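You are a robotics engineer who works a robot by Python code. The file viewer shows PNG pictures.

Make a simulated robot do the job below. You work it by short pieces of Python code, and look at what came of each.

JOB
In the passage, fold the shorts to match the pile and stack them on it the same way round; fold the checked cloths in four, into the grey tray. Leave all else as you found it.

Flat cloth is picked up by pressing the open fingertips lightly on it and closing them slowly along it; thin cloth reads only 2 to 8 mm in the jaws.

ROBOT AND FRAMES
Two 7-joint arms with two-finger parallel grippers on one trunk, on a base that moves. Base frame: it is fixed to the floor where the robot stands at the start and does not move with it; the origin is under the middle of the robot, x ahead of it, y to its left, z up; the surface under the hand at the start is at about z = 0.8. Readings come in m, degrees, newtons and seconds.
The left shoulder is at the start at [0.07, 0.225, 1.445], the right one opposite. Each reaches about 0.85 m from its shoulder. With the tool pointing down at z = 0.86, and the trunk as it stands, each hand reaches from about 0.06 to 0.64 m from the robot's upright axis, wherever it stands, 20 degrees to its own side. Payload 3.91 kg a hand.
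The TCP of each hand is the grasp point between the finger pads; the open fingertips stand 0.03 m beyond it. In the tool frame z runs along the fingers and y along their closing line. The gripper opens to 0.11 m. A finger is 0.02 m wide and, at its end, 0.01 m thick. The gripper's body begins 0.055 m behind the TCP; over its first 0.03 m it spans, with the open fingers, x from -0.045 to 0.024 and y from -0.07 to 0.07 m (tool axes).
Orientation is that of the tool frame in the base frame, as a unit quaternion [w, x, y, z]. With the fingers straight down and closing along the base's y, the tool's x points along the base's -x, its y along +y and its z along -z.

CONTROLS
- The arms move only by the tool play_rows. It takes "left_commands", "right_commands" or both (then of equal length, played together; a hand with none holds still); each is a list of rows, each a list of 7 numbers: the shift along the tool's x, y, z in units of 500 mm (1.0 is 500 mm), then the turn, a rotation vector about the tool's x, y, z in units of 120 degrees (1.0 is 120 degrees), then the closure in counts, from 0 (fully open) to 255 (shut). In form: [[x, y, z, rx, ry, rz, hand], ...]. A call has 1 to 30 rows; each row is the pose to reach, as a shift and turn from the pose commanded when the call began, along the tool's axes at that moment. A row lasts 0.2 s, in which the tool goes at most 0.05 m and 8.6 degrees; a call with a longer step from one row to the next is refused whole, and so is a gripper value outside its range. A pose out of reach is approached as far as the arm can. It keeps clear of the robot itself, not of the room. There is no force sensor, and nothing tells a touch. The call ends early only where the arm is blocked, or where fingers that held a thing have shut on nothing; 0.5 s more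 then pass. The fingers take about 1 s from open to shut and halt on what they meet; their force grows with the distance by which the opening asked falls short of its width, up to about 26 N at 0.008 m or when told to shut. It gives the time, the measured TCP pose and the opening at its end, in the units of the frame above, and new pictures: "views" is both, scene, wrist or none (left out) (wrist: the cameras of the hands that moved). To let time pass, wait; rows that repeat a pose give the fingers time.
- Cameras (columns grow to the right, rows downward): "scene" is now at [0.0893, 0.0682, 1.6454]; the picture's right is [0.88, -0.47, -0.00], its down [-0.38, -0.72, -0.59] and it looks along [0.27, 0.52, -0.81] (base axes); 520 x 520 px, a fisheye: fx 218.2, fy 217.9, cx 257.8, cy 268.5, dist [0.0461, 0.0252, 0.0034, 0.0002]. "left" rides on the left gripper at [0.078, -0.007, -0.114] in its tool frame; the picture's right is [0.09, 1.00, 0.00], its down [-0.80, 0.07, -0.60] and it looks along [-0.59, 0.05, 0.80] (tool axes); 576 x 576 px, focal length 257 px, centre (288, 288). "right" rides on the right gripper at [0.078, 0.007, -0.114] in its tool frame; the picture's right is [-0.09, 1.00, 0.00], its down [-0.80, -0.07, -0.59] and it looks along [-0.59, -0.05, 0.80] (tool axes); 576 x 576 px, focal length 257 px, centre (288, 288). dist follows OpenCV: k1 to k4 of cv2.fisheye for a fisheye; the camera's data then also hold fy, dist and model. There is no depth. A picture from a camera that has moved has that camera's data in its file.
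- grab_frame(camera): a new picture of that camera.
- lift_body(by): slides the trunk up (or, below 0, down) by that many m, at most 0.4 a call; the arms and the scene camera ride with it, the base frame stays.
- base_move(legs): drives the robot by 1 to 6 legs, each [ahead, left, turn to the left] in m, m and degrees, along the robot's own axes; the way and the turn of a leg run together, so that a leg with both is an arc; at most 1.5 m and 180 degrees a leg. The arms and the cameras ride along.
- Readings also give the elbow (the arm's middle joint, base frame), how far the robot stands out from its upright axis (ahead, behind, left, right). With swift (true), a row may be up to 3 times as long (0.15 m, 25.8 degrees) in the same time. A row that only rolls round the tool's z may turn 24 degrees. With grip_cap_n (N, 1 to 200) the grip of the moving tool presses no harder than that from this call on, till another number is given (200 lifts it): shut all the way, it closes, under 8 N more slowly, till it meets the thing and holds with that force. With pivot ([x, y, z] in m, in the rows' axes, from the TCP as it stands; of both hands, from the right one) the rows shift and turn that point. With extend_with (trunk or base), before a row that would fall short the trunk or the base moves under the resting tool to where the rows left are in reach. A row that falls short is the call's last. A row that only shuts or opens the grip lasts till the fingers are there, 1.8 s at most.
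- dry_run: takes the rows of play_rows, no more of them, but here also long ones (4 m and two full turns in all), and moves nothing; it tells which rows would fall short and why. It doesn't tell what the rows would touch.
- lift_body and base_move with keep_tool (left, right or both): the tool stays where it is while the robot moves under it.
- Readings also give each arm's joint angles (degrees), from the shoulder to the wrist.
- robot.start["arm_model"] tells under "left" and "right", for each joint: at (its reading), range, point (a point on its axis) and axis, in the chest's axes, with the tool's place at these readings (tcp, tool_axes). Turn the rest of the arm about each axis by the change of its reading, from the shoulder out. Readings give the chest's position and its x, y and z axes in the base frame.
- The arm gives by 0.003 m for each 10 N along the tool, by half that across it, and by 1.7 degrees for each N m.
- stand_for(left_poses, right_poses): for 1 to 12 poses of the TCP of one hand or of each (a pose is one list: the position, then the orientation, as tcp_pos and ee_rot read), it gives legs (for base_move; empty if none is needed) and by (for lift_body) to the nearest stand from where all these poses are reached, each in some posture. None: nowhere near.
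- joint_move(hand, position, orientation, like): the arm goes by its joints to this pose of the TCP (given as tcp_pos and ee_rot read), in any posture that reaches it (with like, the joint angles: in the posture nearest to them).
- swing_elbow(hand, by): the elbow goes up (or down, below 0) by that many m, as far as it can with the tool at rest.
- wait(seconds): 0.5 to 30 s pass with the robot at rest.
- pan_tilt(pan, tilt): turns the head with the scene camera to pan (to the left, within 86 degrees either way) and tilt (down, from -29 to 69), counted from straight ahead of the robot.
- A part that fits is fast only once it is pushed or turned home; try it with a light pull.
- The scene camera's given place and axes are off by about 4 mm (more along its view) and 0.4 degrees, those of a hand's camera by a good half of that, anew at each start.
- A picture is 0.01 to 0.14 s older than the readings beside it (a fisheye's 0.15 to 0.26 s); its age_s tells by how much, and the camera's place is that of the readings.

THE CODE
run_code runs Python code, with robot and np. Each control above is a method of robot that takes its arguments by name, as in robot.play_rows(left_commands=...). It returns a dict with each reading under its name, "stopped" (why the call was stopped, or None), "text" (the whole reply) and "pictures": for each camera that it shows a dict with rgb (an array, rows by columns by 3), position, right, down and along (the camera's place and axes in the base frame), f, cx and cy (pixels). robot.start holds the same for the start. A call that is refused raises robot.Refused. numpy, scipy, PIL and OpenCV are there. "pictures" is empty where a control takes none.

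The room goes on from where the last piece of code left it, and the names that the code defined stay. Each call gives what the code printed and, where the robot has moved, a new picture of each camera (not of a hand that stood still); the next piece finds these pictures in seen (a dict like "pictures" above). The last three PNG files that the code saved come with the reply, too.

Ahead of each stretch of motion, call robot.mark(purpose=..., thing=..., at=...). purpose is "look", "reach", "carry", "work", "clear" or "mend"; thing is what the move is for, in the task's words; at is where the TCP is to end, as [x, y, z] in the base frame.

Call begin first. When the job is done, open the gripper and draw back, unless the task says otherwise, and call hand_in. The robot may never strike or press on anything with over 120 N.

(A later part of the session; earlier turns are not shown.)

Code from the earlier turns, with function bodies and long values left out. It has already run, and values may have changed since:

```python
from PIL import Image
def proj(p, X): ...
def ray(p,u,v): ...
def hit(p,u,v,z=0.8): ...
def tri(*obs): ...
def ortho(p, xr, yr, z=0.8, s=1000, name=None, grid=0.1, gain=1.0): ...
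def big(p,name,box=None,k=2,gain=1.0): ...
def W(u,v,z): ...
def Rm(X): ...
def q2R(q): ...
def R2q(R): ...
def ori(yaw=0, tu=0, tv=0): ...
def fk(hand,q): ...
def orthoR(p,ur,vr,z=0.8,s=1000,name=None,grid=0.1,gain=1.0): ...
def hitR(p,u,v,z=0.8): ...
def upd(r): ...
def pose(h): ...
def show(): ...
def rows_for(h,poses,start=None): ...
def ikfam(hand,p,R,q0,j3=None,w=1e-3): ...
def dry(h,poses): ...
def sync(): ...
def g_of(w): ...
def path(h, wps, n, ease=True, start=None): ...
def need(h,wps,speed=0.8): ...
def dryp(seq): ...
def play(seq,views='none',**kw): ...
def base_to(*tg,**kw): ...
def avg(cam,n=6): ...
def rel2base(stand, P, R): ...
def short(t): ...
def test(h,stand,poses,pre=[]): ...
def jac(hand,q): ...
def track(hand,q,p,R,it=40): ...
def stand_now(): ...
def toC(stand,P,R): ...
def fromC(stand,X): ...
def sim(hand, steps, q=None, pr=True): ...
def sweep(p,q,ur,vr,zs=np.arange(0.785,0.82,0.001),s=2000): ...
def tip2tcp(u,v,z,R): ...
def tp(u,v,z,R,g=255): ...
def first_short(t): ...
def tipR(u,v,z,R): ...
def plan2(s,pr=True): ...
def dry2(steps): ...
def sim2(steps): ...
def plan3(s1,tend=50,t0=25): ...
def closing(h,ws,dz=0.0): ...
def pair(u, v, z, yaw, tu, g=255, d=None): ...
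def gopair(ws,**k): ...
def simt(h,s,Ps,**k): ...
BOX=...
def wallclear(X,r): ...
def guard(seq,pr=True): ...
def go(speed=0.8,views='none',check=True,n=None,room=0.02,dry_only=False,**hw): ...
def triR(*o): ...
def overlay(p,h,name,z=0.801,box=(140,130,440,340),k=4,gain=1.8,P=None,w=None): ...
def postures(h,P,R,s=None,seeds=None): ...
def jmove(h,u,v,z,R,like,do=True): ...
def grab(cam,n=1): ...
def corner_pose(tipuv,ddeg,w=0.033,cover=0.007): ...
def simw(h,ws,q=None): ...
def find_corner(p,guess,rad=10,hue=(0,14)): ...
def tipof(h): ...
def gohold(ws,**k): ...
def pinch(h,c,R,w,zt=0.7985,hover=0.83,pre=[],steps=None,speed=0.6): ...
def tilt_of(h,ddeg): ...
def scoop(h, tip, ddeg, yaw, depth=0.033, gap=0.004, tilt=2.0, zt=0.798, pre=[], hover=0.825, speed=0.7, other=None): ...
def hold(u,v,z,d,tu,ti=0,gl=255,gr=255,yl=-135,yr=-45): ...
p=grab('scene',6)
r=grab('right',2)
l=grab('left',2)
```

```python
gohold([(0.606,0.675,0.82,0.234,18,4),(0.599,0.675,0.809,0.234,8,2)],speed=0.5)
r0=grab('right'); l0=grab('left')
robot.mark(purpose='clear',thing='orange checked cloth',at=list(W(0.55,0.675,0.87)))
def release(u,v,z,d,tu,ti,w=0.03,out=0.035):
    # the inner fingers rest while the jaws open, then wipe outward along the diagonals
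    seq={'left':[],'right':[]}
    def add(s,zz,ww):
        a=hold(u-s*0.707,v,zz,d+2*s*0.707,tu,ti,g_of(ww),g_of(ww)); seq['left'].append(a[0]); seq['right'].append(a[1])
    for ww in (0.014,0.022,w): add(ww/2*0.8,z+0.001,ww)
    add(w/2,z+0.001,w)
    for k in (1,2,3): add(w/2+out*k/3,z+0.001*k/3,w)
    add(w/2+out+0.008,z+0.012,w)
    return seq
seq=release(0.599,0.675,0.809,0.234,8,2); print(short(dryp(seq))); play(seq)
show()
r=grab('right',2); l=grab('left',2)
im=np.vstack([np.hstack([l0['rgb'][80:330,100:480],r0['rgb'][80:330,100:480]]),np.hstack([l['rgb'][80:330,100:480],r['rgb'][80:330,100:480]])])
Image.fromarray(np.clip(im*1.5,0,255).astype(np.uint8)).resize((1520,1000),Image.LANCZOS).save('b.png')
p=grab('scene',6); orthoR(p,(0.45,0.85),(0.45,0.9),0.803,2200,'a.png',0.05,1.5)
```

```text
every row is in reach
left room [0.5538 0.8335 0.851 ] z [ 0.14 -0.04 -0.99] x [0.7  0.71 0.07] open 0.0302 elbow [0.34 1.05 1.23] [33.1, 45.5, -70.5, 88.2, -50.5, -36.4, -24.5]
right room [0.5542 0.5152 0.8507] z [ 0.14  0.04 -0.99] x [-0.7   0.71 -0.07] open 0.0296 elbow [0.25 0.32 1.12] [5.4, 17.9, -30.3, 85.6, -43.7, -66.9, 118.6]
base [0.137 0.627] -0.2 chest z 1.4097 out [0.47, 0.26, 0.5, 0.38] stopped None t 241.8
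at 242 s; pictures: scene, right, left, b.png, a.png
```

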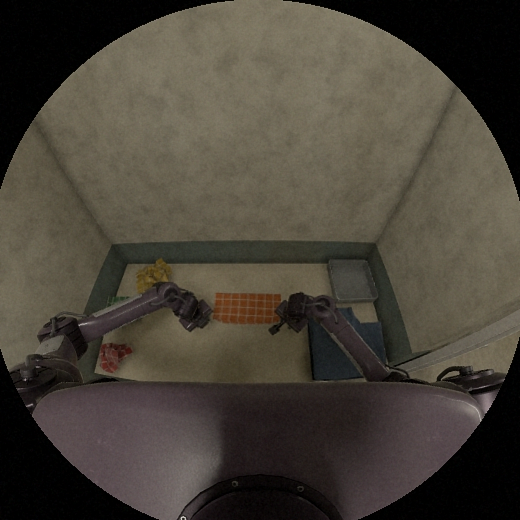

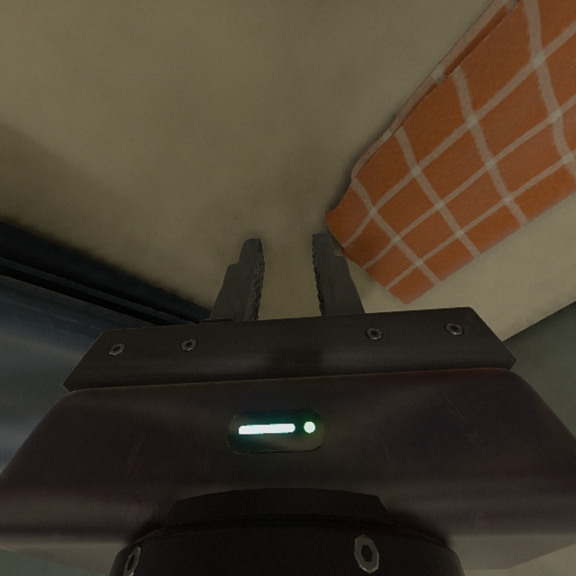

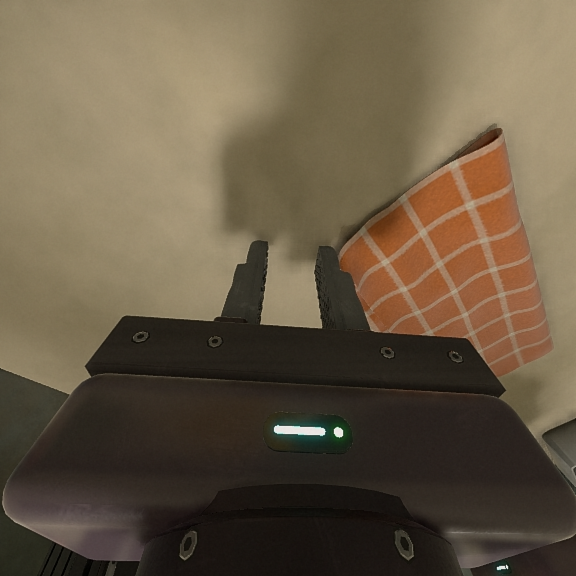

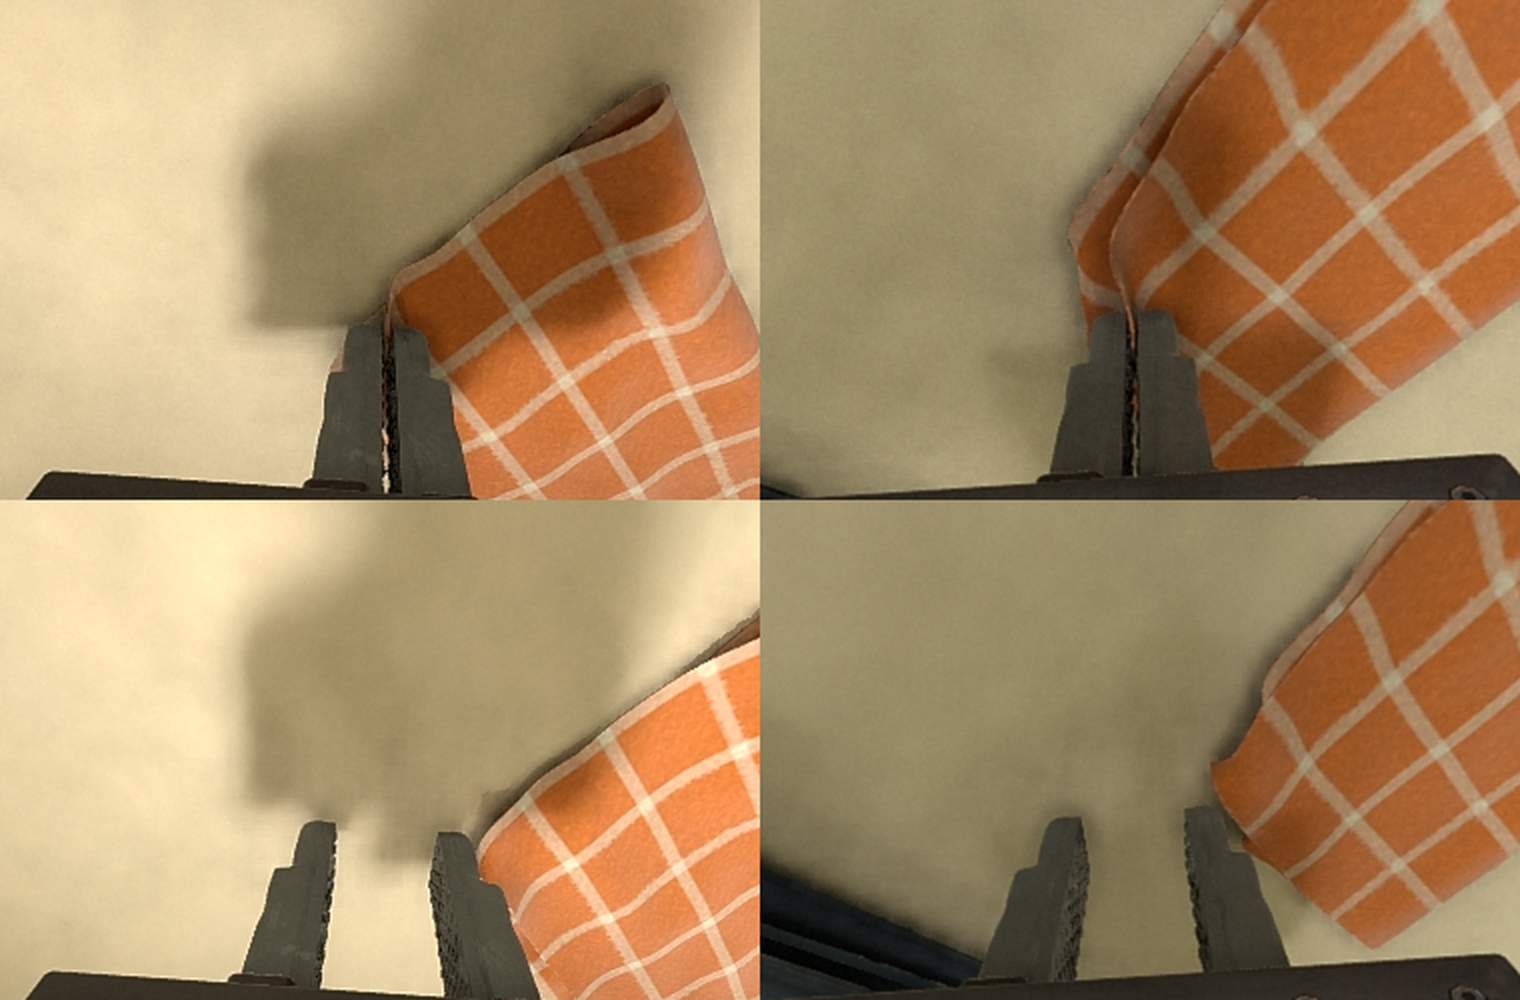

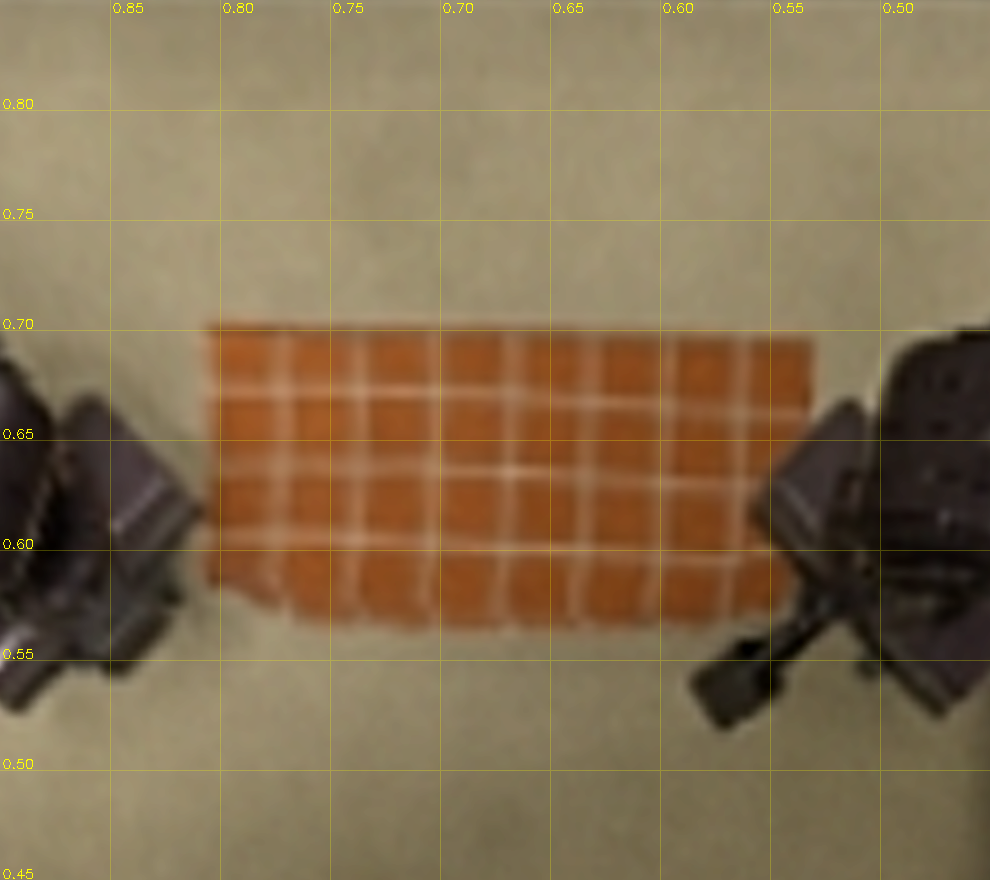

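```python
robot.mark(purpose='reach',thing='orange checked cloth',at=list(W(0.632,0.546,0.83)))
w=0.04; R=ori(0,0,3.5)
go(left=[tp(0.56,0.87,0.87,ori(-135,5,0),g_of(0.035)),tp(0.63,1.0,0.93,ori(-135,0,0),g_of(0.037))],right=[tp(0.58,0.515,0.84,ori(-30,4,3),g_of(0.035)),tp(0.632,0.545,0.835,R,g_of(w))],speed=0.7)
show()
r=grab('right',2); l=grab('left',3)
orthoR(r,(0.5,0.72),(0.45,0.75),0.803,3500,'a.png',0.02,1.6)
big(l,'b.png',(0,0,576,340),2.4,1.4)
p=grab('scene',6); orthoR(p,(0.3,0.88),(0.45,1.3),0.803,1500,'c.png',0.05,1.5)
```

```text
left room [0.6293 0.9999 0.9608] z [ 0.  0. -1.] x [0.71 0.71 0.  ] open 0.0352 elbow [0.36 1.08 1.29] [48.6, 54.2, -61.3, 74.1, -76.5, -20.2, -33.1]
right room [0.6323 0.543  0.8656] z [ 0.    0.06 -1.  ] x [-1.  0. -0.] open 0.0406 elbow [0.36 0.37 1.16] [28.6, 8.5, -32.0, 57.8, -63.6, -62.7, 87.2]
base [0.137 0.627] -0.2 chest z 1.4097 out [0.56, 0.26, 0.53, 0.33] stopped None t 244.4
at 244 s; pictures: scene, right, left, a.png, b.png, c.png
```

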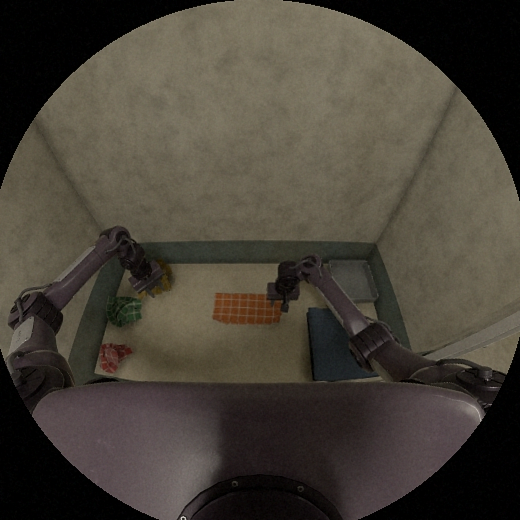

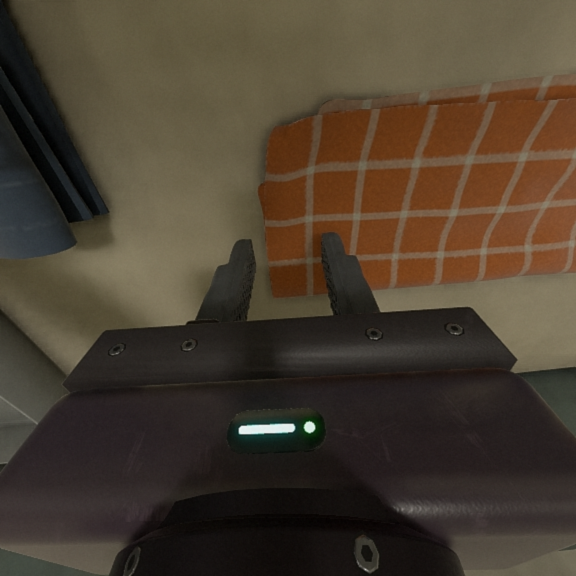

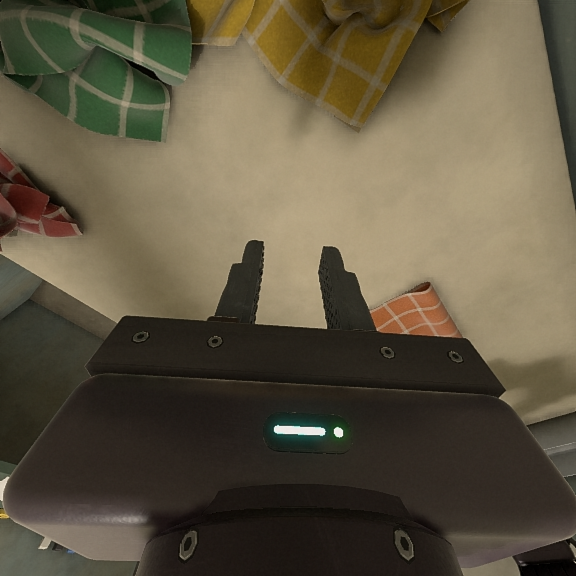

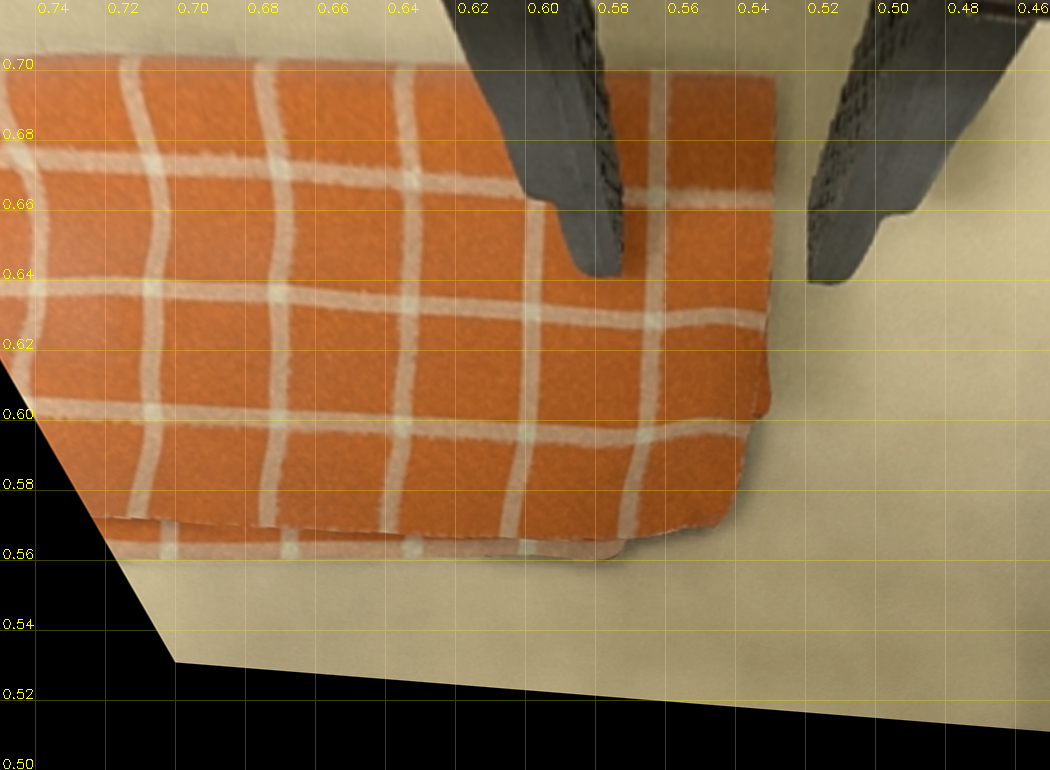

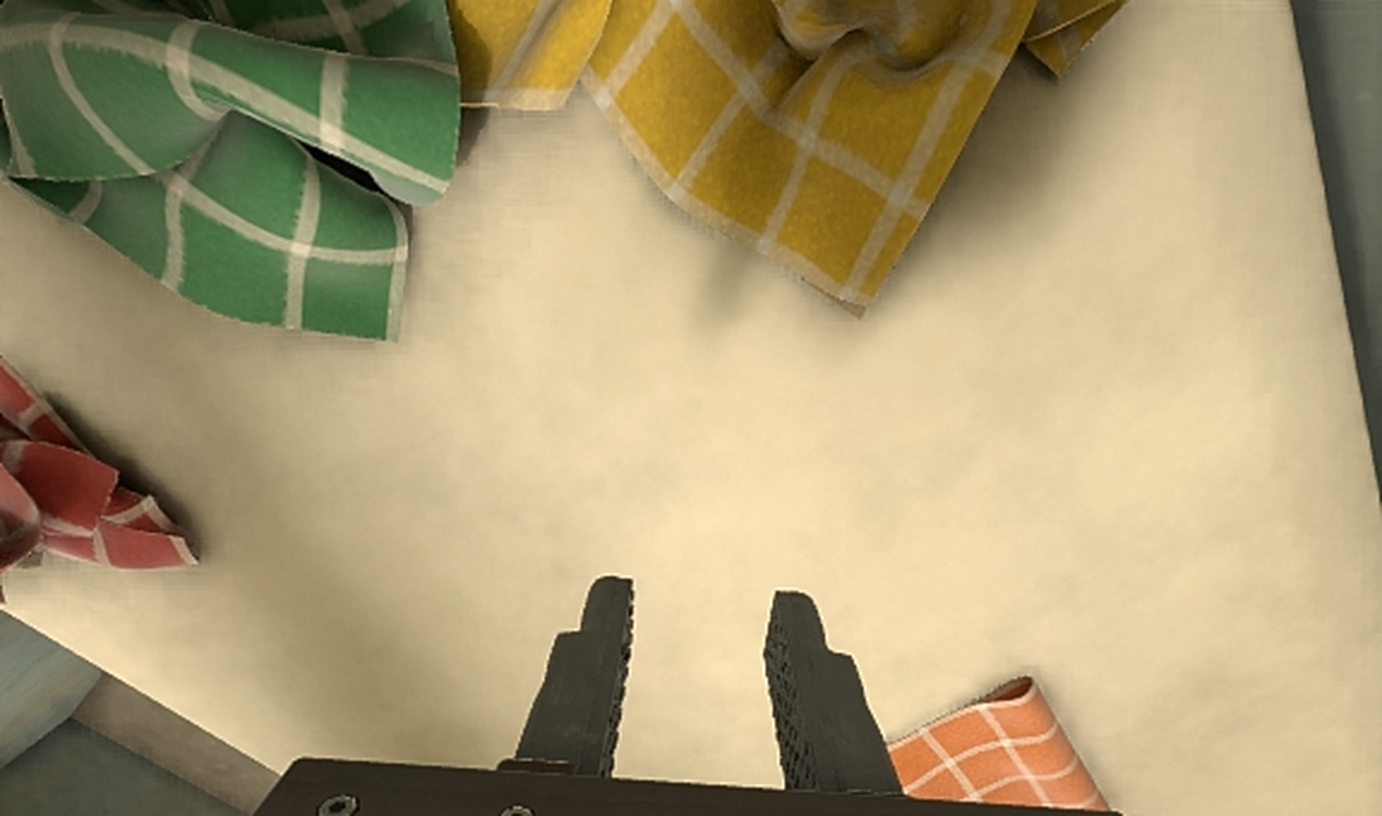

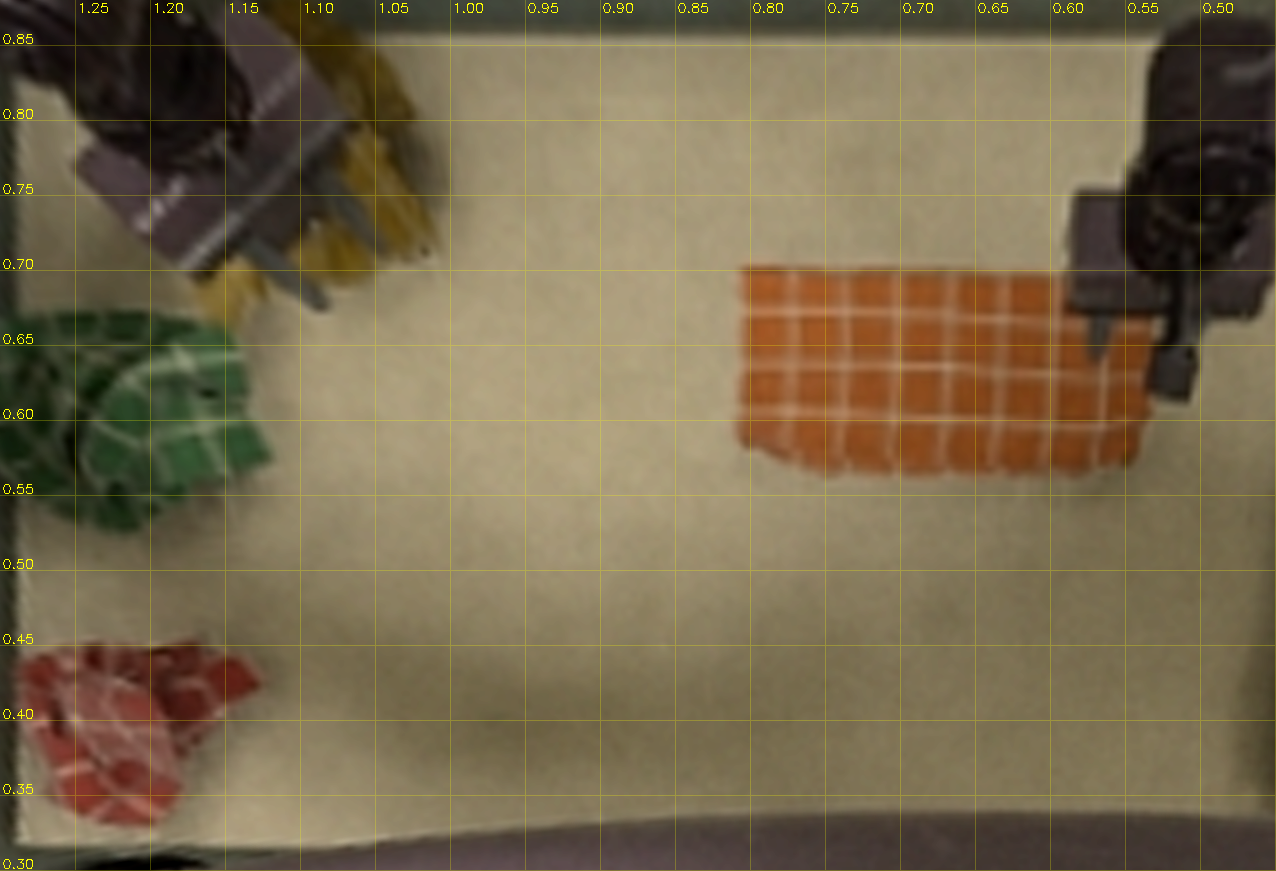

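```python
LY=l
scoop('right',(0.632,0.530),90,0,depth=0.033,gap=0.005,tilt=3.5,zt=0.798,hover=0.82)
r=grab('right',2); big(r,'b.png',(130,60,480,330),4,1.6)
```

```text
touch [0.6327 0.5433 0.8013] tilt 2.98 open 0.0376
opening 0.004 [0.634  0.5617 0.8011]
at 248 s; pictures: scene, right, a.png, b.png
```

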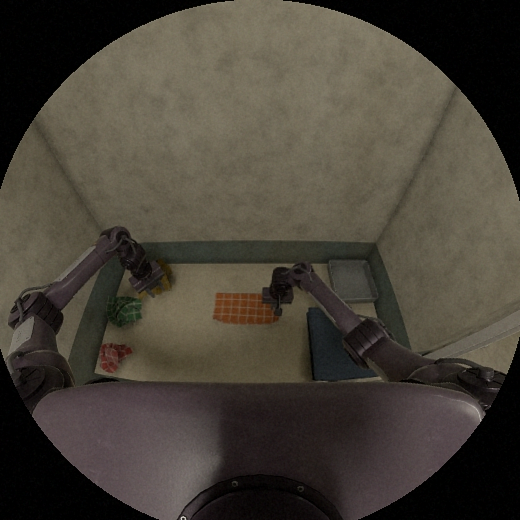

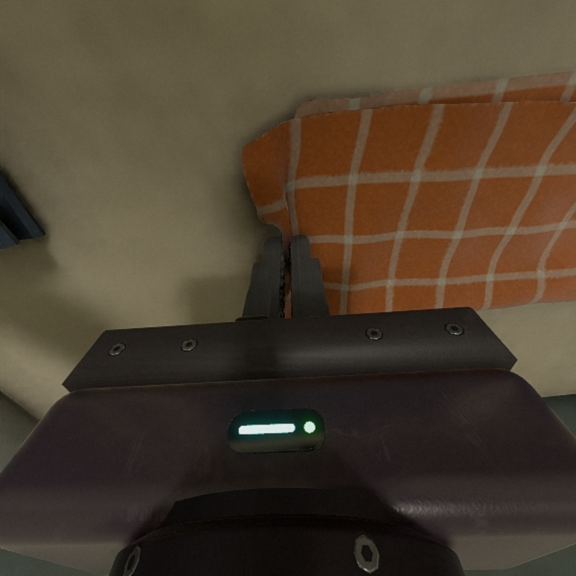

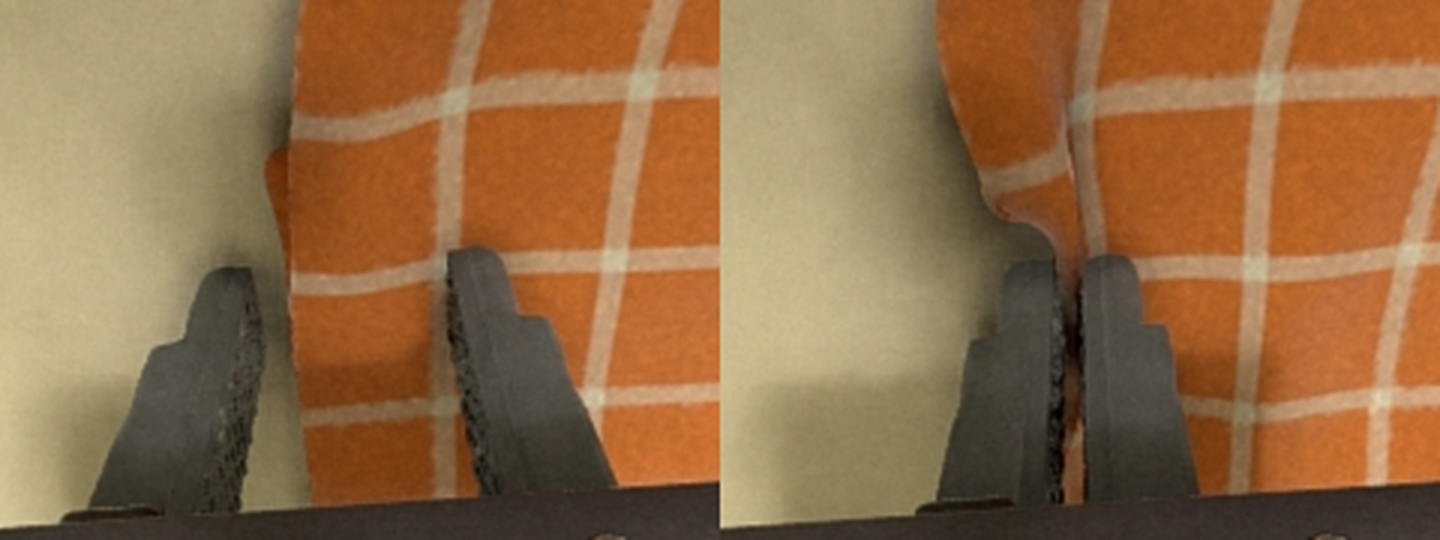

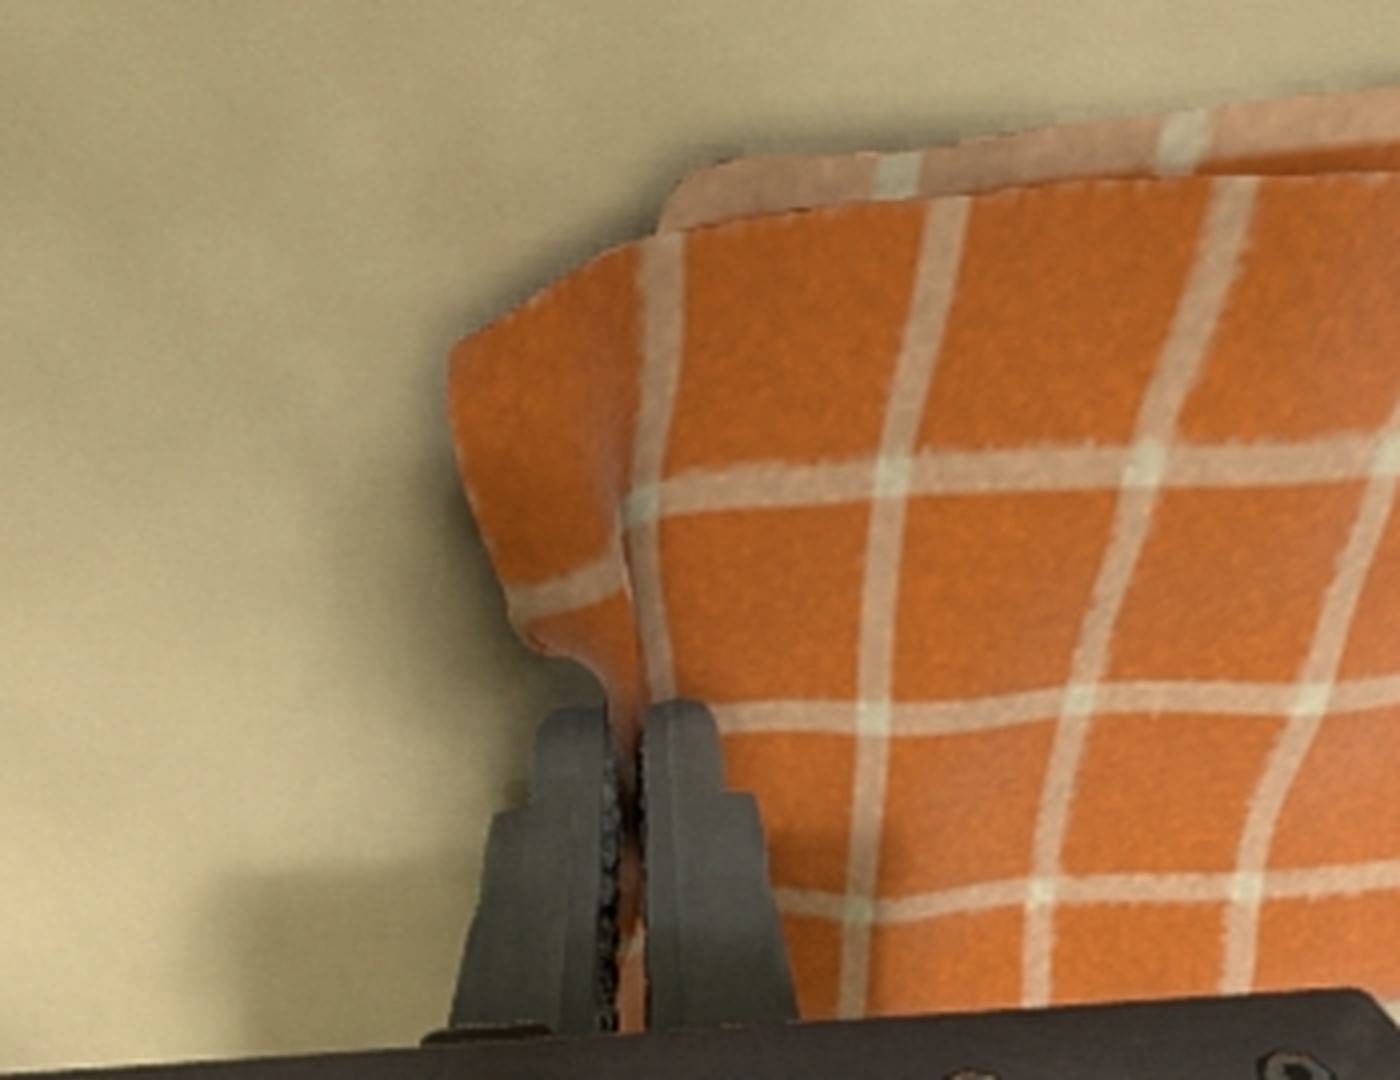

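```python
robot.mark(purpose='work',thing='orange checked cloth',at=list(W(0.633,0.78,0.835)))
go(right=[tp(0.633,0.572,0.83,ori(0,0,0)),tp(0.633,0.60,0.872,ori(0,0,-5)),tp(0.633,0.64,0.898,ori(0,0,-12)),tp(0.633,0.685,0.90,ori(0,0,-22))],speed=0.45)
show()
r=grab('right',2); big(r,'b.png',(60,0,576,340),2.6,1.6)
p=grab('scene',6); big(p,'a.png',(195,265,305,345),9,1.6)
l=grab('left',2); big(l,'c.png',(340,220,540,400),4,1.4)
```

```text
DRY: right hand would fall short: row 9, 10, 11 (row 9: the arm would meet the robot's body; short by 0.015 m and 3.0 degrees; no clear posture reaches the last pose from here; it does with the base 0.071 m ahead and 0.071 to the left; it does with the tool turned by [12.0, -9.0, 4.0] degrees about the base axes)
Traceback (most recent call last):
  File "code90", line 2, in <module>
    go(right=[tp(0.633,0.572,0.83,ori(0,0,0)),tp(0.633,0.60,0.872,ori(0,0,-5)),tp(0.633,0.64,0.898,ori(0,0,-12)),tp(0.633,0.685,0.90,ori(0,0,-22))],speed=0.45)
    ~~^^^^^^^^^^^^^^^^^^^^^^^^^^^^^^^^^^^^^^^^^^^^^^^^^^^^^^^^^^^^^^^^^^^^^^^^^^^^^^^^^^^^^^^^^^^^^^^^^^^^^^^^^^^^^^^^^^^^^^^^^^^^^^^^^^^^^^^^^^^^^^^^^^^^^^^^^
  File "code47", line 26, in go
    if 'fall short' in t: print('DRY:',short(t)); raise RuntimeError('not in reach')
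                                                  ^^^^^^^^^^^^^^^^^^^^^^^^^^^^^^^^^^
RuntimeError: not in reach
at 248 s; pictures: scene
```

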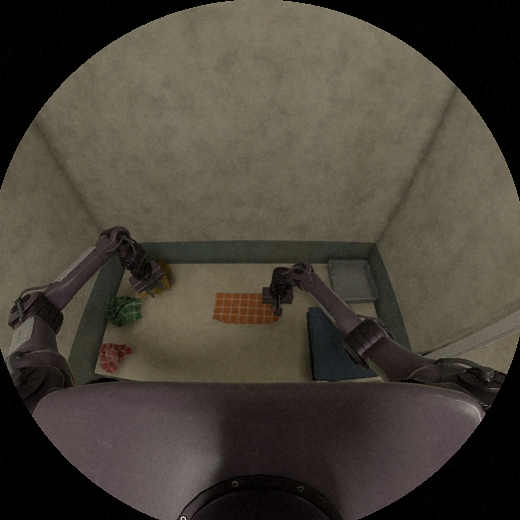

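```python
go(right=[tp(0.633,0.572,0.83,ori(0,0,2)),tp(0.633,0.60,0.872,ori(0,0,0)),tp(0.633,0.645,0.902,ori(0,0,0))],speed=0.45)
show()
r=grab('right',2); big(r,'b.png',(60,0,576,340),2.6,1.6)
p=grab('scene',6); big(p,'a.png',(195,265,305,345),9,1.6)
```

```text
left room [0.6295 1.     0.9604] z [ 0.  0. -1.] x [0.71 0.71 0.  ] open 0.0352 elbow [0.36 1.08 1.29] [48.5, 54.1, -61.4, 74.2, -76.5, -20.3, -33.0]
right room [0.6331 0.6446 0.9328] z [ 0.01 -0.   -1.  ] x [-1.   -0.   -0.01] open 0.004 elbow [0.38 0.45 1.17] [32.9, -7.0, -27.8, 54.9, -71.2, -80.4, 97.7]
base [0.137 0.627] -0.2 chest z 1.41 out [0.56, 0.26, 0.53, 0.28] stopped None t 250.2
at 250 s; pictures: scene, right, b.png, a.png
```

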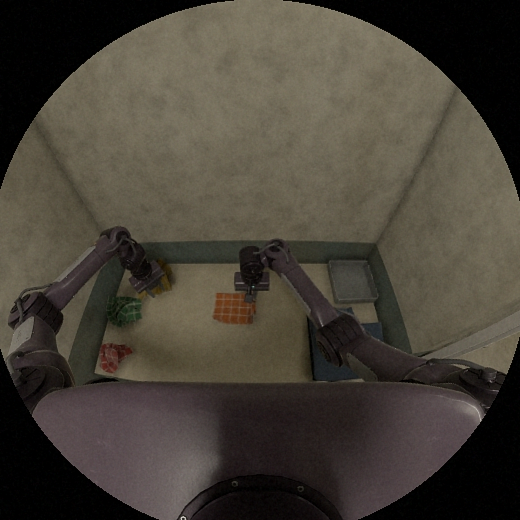

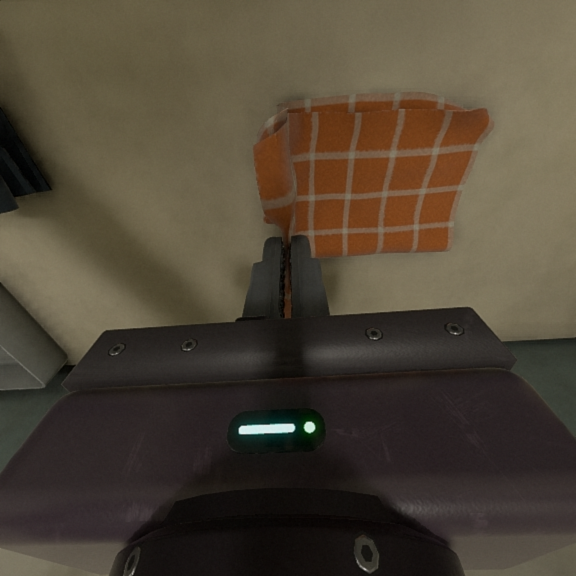

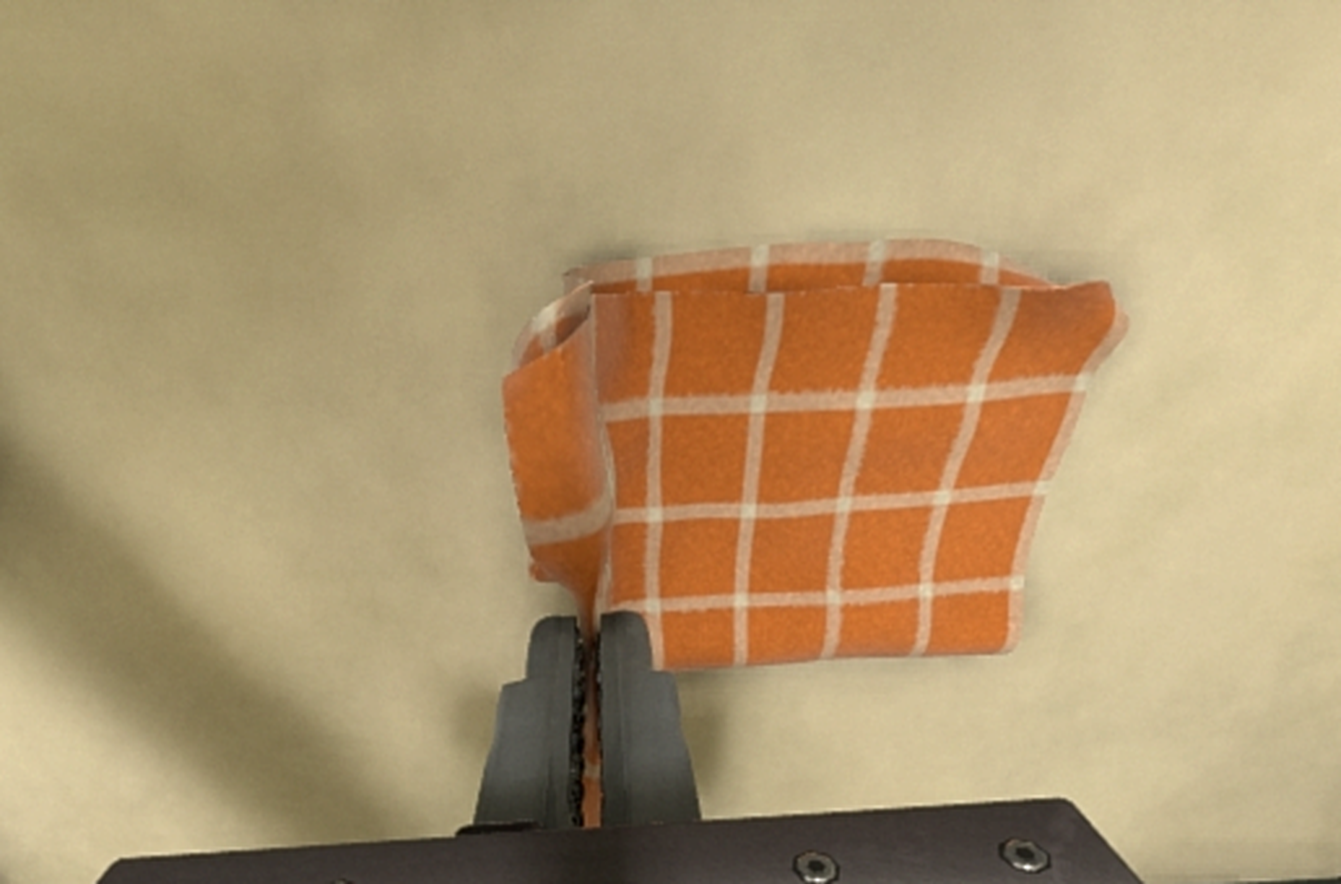

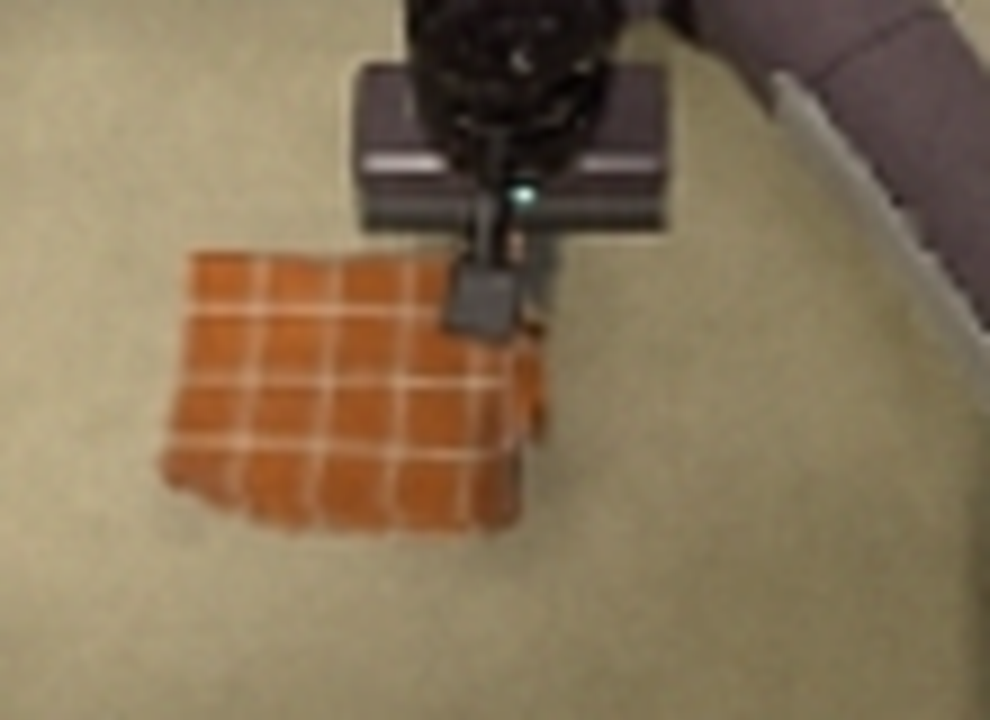

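```python
for tv,tu in ((-45,0),(-40,10),(-35,0),(-45,15),(-55,15)):
    ws=[tp(0.633,0.55,0.897,ori(0,0,0)),tp(0.633,0.445,0.895,ori(0,0,0)),tp(0.633,0.50,0.90,ori(0,tu*0.3,tv*0.3)),tp(0.633,0.56,0.872,ori(0,tu*0.7,tv*0.7)),tp(0.633,0.60,0.822,ori(0,tu,tv)),tp(0.633,0.66,0.815,ori(0,tu*0.6,tv*0.6))]
    print(tv,tu); go(right=ws,dry_only=True,n=30)
simw('right',ws)
```

```text
-45 0
   right least wall room 0.166 wrist row 5 end q [ 46 -20 -55  14 -37 -71  82]
right hand would fall short: row 21, 22, 23, 24, 25, 26, 27, 28, 29, 30 (row 21: the arm would meet the robot's body; short by 0.008 m and 2.0 degrees; no clear posture reaches the last pose from here; it does with the base 0.071 m ahead and 0.071 to the left; it does with the tool turned by [23.0, -16.0, 10.0] degrees about the base axes)
-40 10
   right least wall room 0.166 wrist row 5 end q [ 39 -22 -56  21  -9 -76  61]
right hand would fall short: row 23, 24, 25, 26, 27, 28, 29, 30 (row 23: the arm would meet the robot's body; short by 0.016 m and 3.0 degrees; the last pose is in reach with the trunk moved by -0.15 m)
-35 0
   right least wall room 0.166 wrist row 5 end q [ 46 -21 -53  13 -35 -69  79]
right hand would fall short: row 23, 24, 25, 26, 27, 28, 29, 30 (row 23: the arm would meet the robot's body; short by 0.013 m and 2.0 degrees; the last pose is in reach with the trunk moved by -0.2 m)
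-45 15
   right least wall room 0.166 wrist row 5 end q [ 35 -20 -59  27   7 -81  50]
right hand would fall short: row 22, 23, 24, 25, 26, 27, 28, 29, 30 (row 22: the arm would meet the robot's body; short by 0.009 m and 2.0 degrees; the last pose is in reach with the trunk moved by -0.15 m)
-55 15
   right least wall room 0.166 wrist row 4 end q [ 32 -16 -62  36   7 -90  50]
right hand would fall short: row 21, 22, 23, 24, 25, 26, 27, 28, 29, 30 (row 21: the arm would meet the robot's body; short by 0.019 m and 5.0 degrees; no clear posture reaches the last pose from here; it does with the base 0.071 m ahead and 0.071 to the left; it does with the tool turned by [22.0, -15.0, 15.0] degrees about the base axes)
  right [0.633 0.55  0.927] q [ 27  -1 -15  62 -80 -84  94] err 0.000 elbow [0.36 0.41 1.15] wrist [0.64 0.48 1.13]
  right [0.633 0.445 0.925] q [ 21   1   4  69 -82 -90  78] err 0.000 elbow [0.33 0.39 1.14] wrist [0.62 0.37 1.12]
  right [0.631 0.509 0.929] q [ 24   3 -23  70 -68 -96  88] err 0.000 elbow [0.34 0.39 1.14] wrist [0.61 0.49 1.13]
  right [0.628 0.579 0.895] q [ 39  -8 -59  42 -47 -95  95] err 0.000 elbow [0.4  0.46 1.19] wrist [0.6  0.63 1.09]
  right [0.626 0.624 0.838] q [ 36 -17 -81  27   3 -95  61] err 0.044 elbow [0.38 0.51 1.19] wrist [0.52 0.69 1.02]
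  right [0.629 0.676 0.84 ] q [ 39 -22 -65  22 -10 -80  68] err 0.022 elbow [0.38 0.53 1.2 ] wrist [0.55 0.7  1.05]
at 250 s; pictures: scene
```

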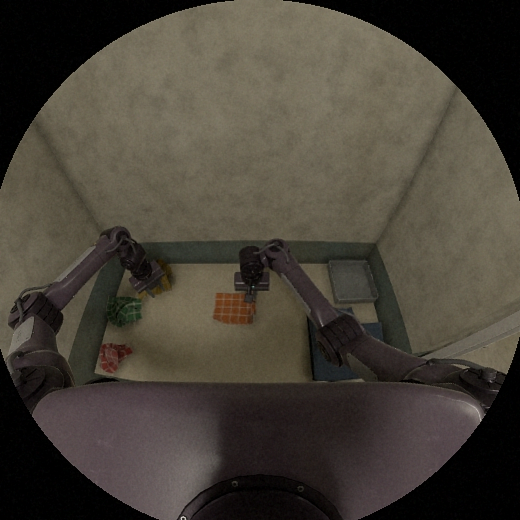

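```python
p=grab('scene',8); big(p,'a.png',(315,250,390,315),14,1.7)
orthoR(p,(0.58,0.9),(0.05,0.4),0.85,2800,'b.png',0.02,1.7)
orthoR(p,(0.58,0.9),(0.05,0.4),0.803,2800,'c.png',0.02,1.7)
print(BOX); print(Rm(p['position']))
```

```text
[[-0.05  -0.075 -0.055]
 [-0.05  -0.075 -0.11 ]
 [-0.05   0.075 -0.055]
 [-0.05   0.075 -0.11 ]
 [ 0.03  -0.075 -0.055]
 [ 0.03  -0.075 -0.11 ]
 [ 0.03   0.075 -0.055]
 [ 0.03   0.075 -0.11 ]
 [ 0.1    0.    -0.125]
 [ 0.07   0.    -0.1  ]]
[0.26650614 0.62977896 1.609     ]
at 250 s; pictures: a.png, b.png, c.png
```

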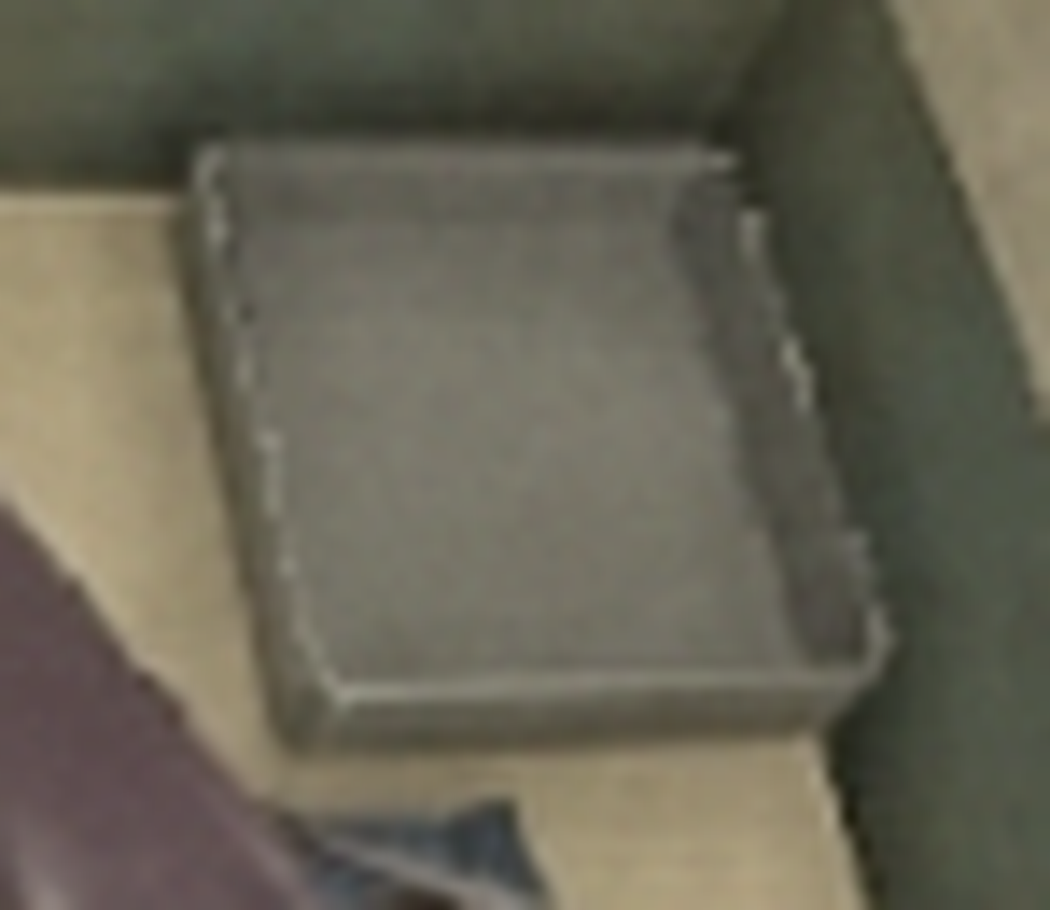

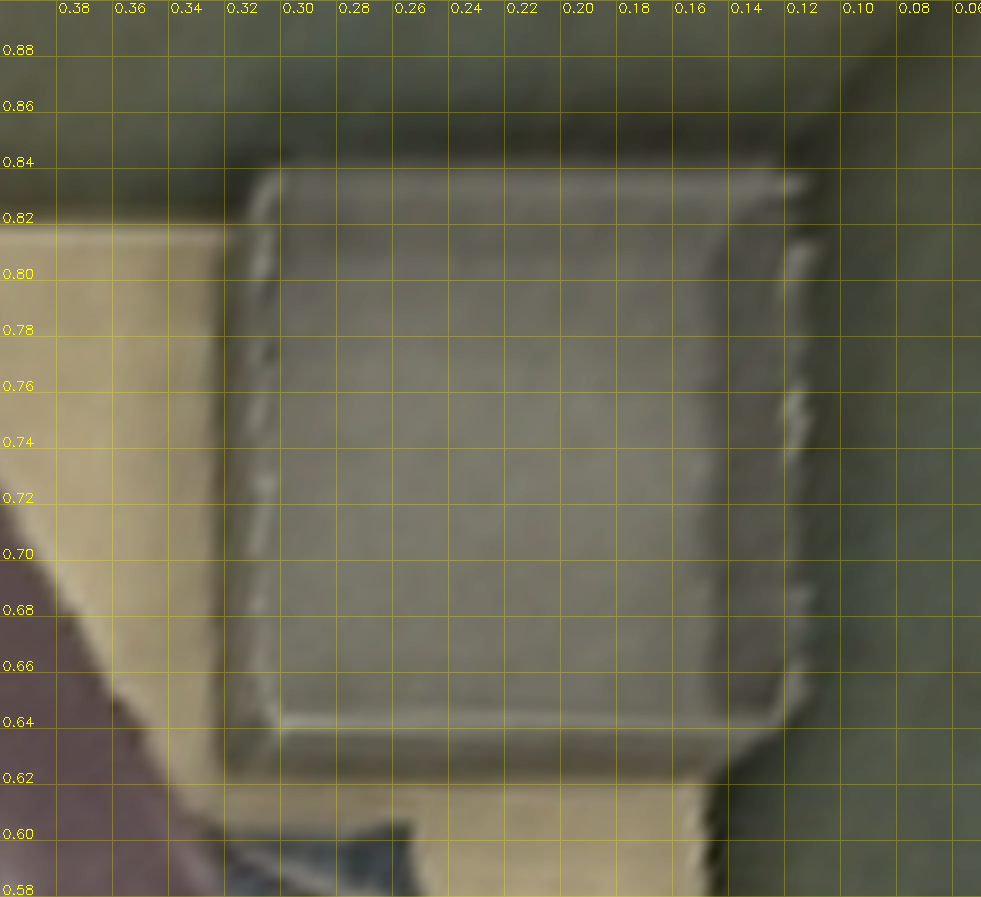

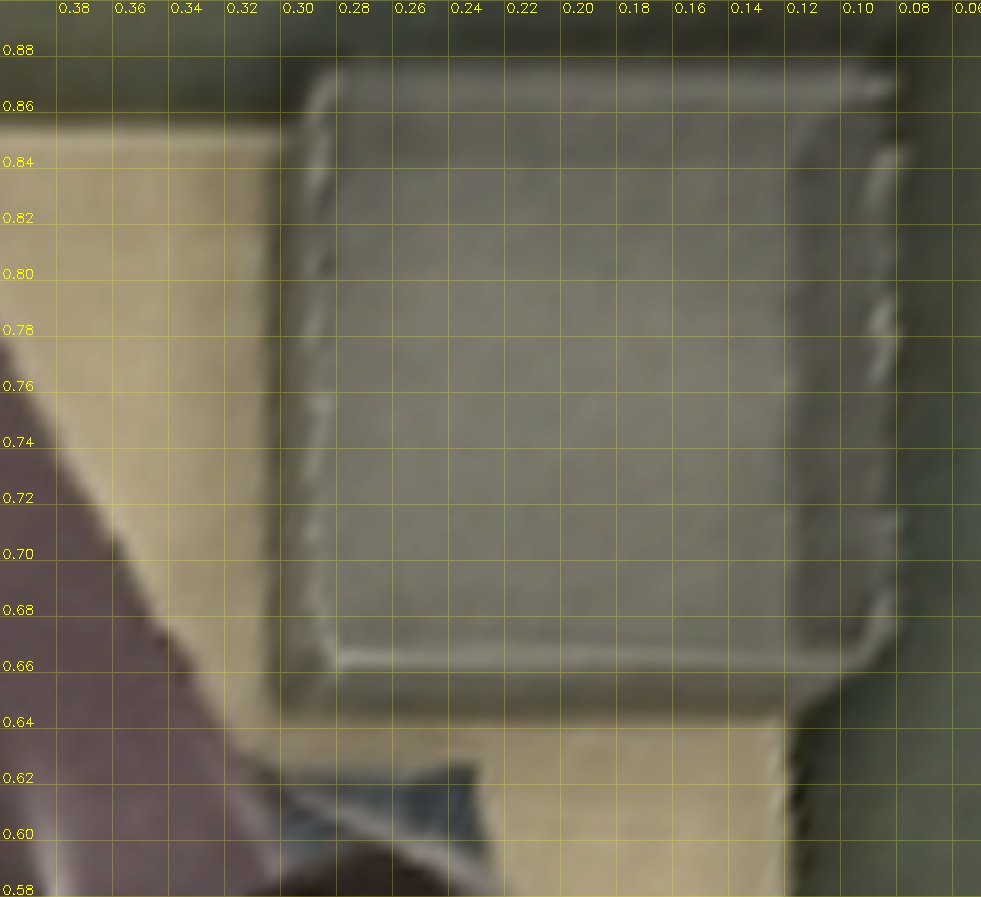

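```python
V=0.58
ws=[tp(0.625,0.645,0.98,ori(15,0,3)),tp(0.59,0.62,1.05,ori(50,10,5)),tp(0.53,V,1.055,ori(90,15,0)),tp(0.535,V,1.025,ori(90,15,0)),tp(0.58,V,0.99,ori(90,10,0)),tp(0.645,V,0.935,ori(90,5,0)),tp(0.69,V,0.895,ori(90,5,0)),tp(0.65,V,0.895,ori(90,20,0)),tp(0.60,V,0.87,ori(90,40,0)),tp(0.565,V,0.825,ori(90,55,0)),tp(0.50,V,0.82,ori(90,45,0))]
simw('right',ws); go(right=ws,dry_only=True,n=30)
```

```text
right [0.625 0.643 1.01 ] q [  28  -18   -5   63  -83 -101   81] err 0.018 elbow [0.36 0.5  1.17] wrist [0.64 0.56 1.17]
  right [0.585 0.617 1.079] q [   6  -22  -10  104  -54 -112   11] err 0.009 elbow [0.26 0.51 1.14] wrist [0.52 0.54 1.23]
  right [0.522 0.58  1.084] q [  -7  -16  -15  120  -60 -114  -24] err 0.000 elbow [0.19 0.49 1.12] wrist [0.45 0.52 1.23]
  right [0.527 0.58  1.054] q [  -6  -12  -16  116  -62 -108  -19] err 0.000 elbow [0.2  0.47 1.12] wrist [0.46 0.51 1.21]
  right [0.575 0.58  1.02 ] q [   4  -12  -11  101  -60 -105  -21] err 0.000 elbow [0.25 0.47 1.12] wrist [0.52 0.51 1.19]
  right [0.642 0.58  0.965] q [ 19  -7 -13  76 -56 -94 -20] err 0.000 elbow [0.32 0.44 1.14] wrist [0.6  0.51 1.15]
  right [0.687 0.58  0.925] q [ 31  -2 -23  58 -48 -79 -21] err 0.000 elbow [0.38 0.42 1.16] wrist [0.64 0.51 1.13]
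  right [0.64  0.58  0.923] q [ 21  14 -43  84 -36 -71 -12] err 0.000 elbow [0.32 0.34 1.14] wrist [0.55 0.51 1.12]
  right [0.581 0.58  0.893] q [ 35  30 -94  94  15 -63 -10] err 0.000 elbow [0.36 0.27 1.19] wrist [0.43 0.51 1.06]
  right [0.54  0.58  0.842] q [  40   16 -128   77   54  -63  -11] err 0.000 elbow [0.39 0.33 1.18] wrist [0.35 0.51 0.96]
  right [0.479 0.58  0.841] q [  38   21 -126   88   50  -67  -13] err 0.000 elbow [0.37 0.31 1.18] wrist [0.31 0.51 0.99]
   right least wall room 0.073 elbow row 23 end q [  41   20 -129   88   47  -69   -7]
every row is in reach
at 250 s; pictures: scene
```

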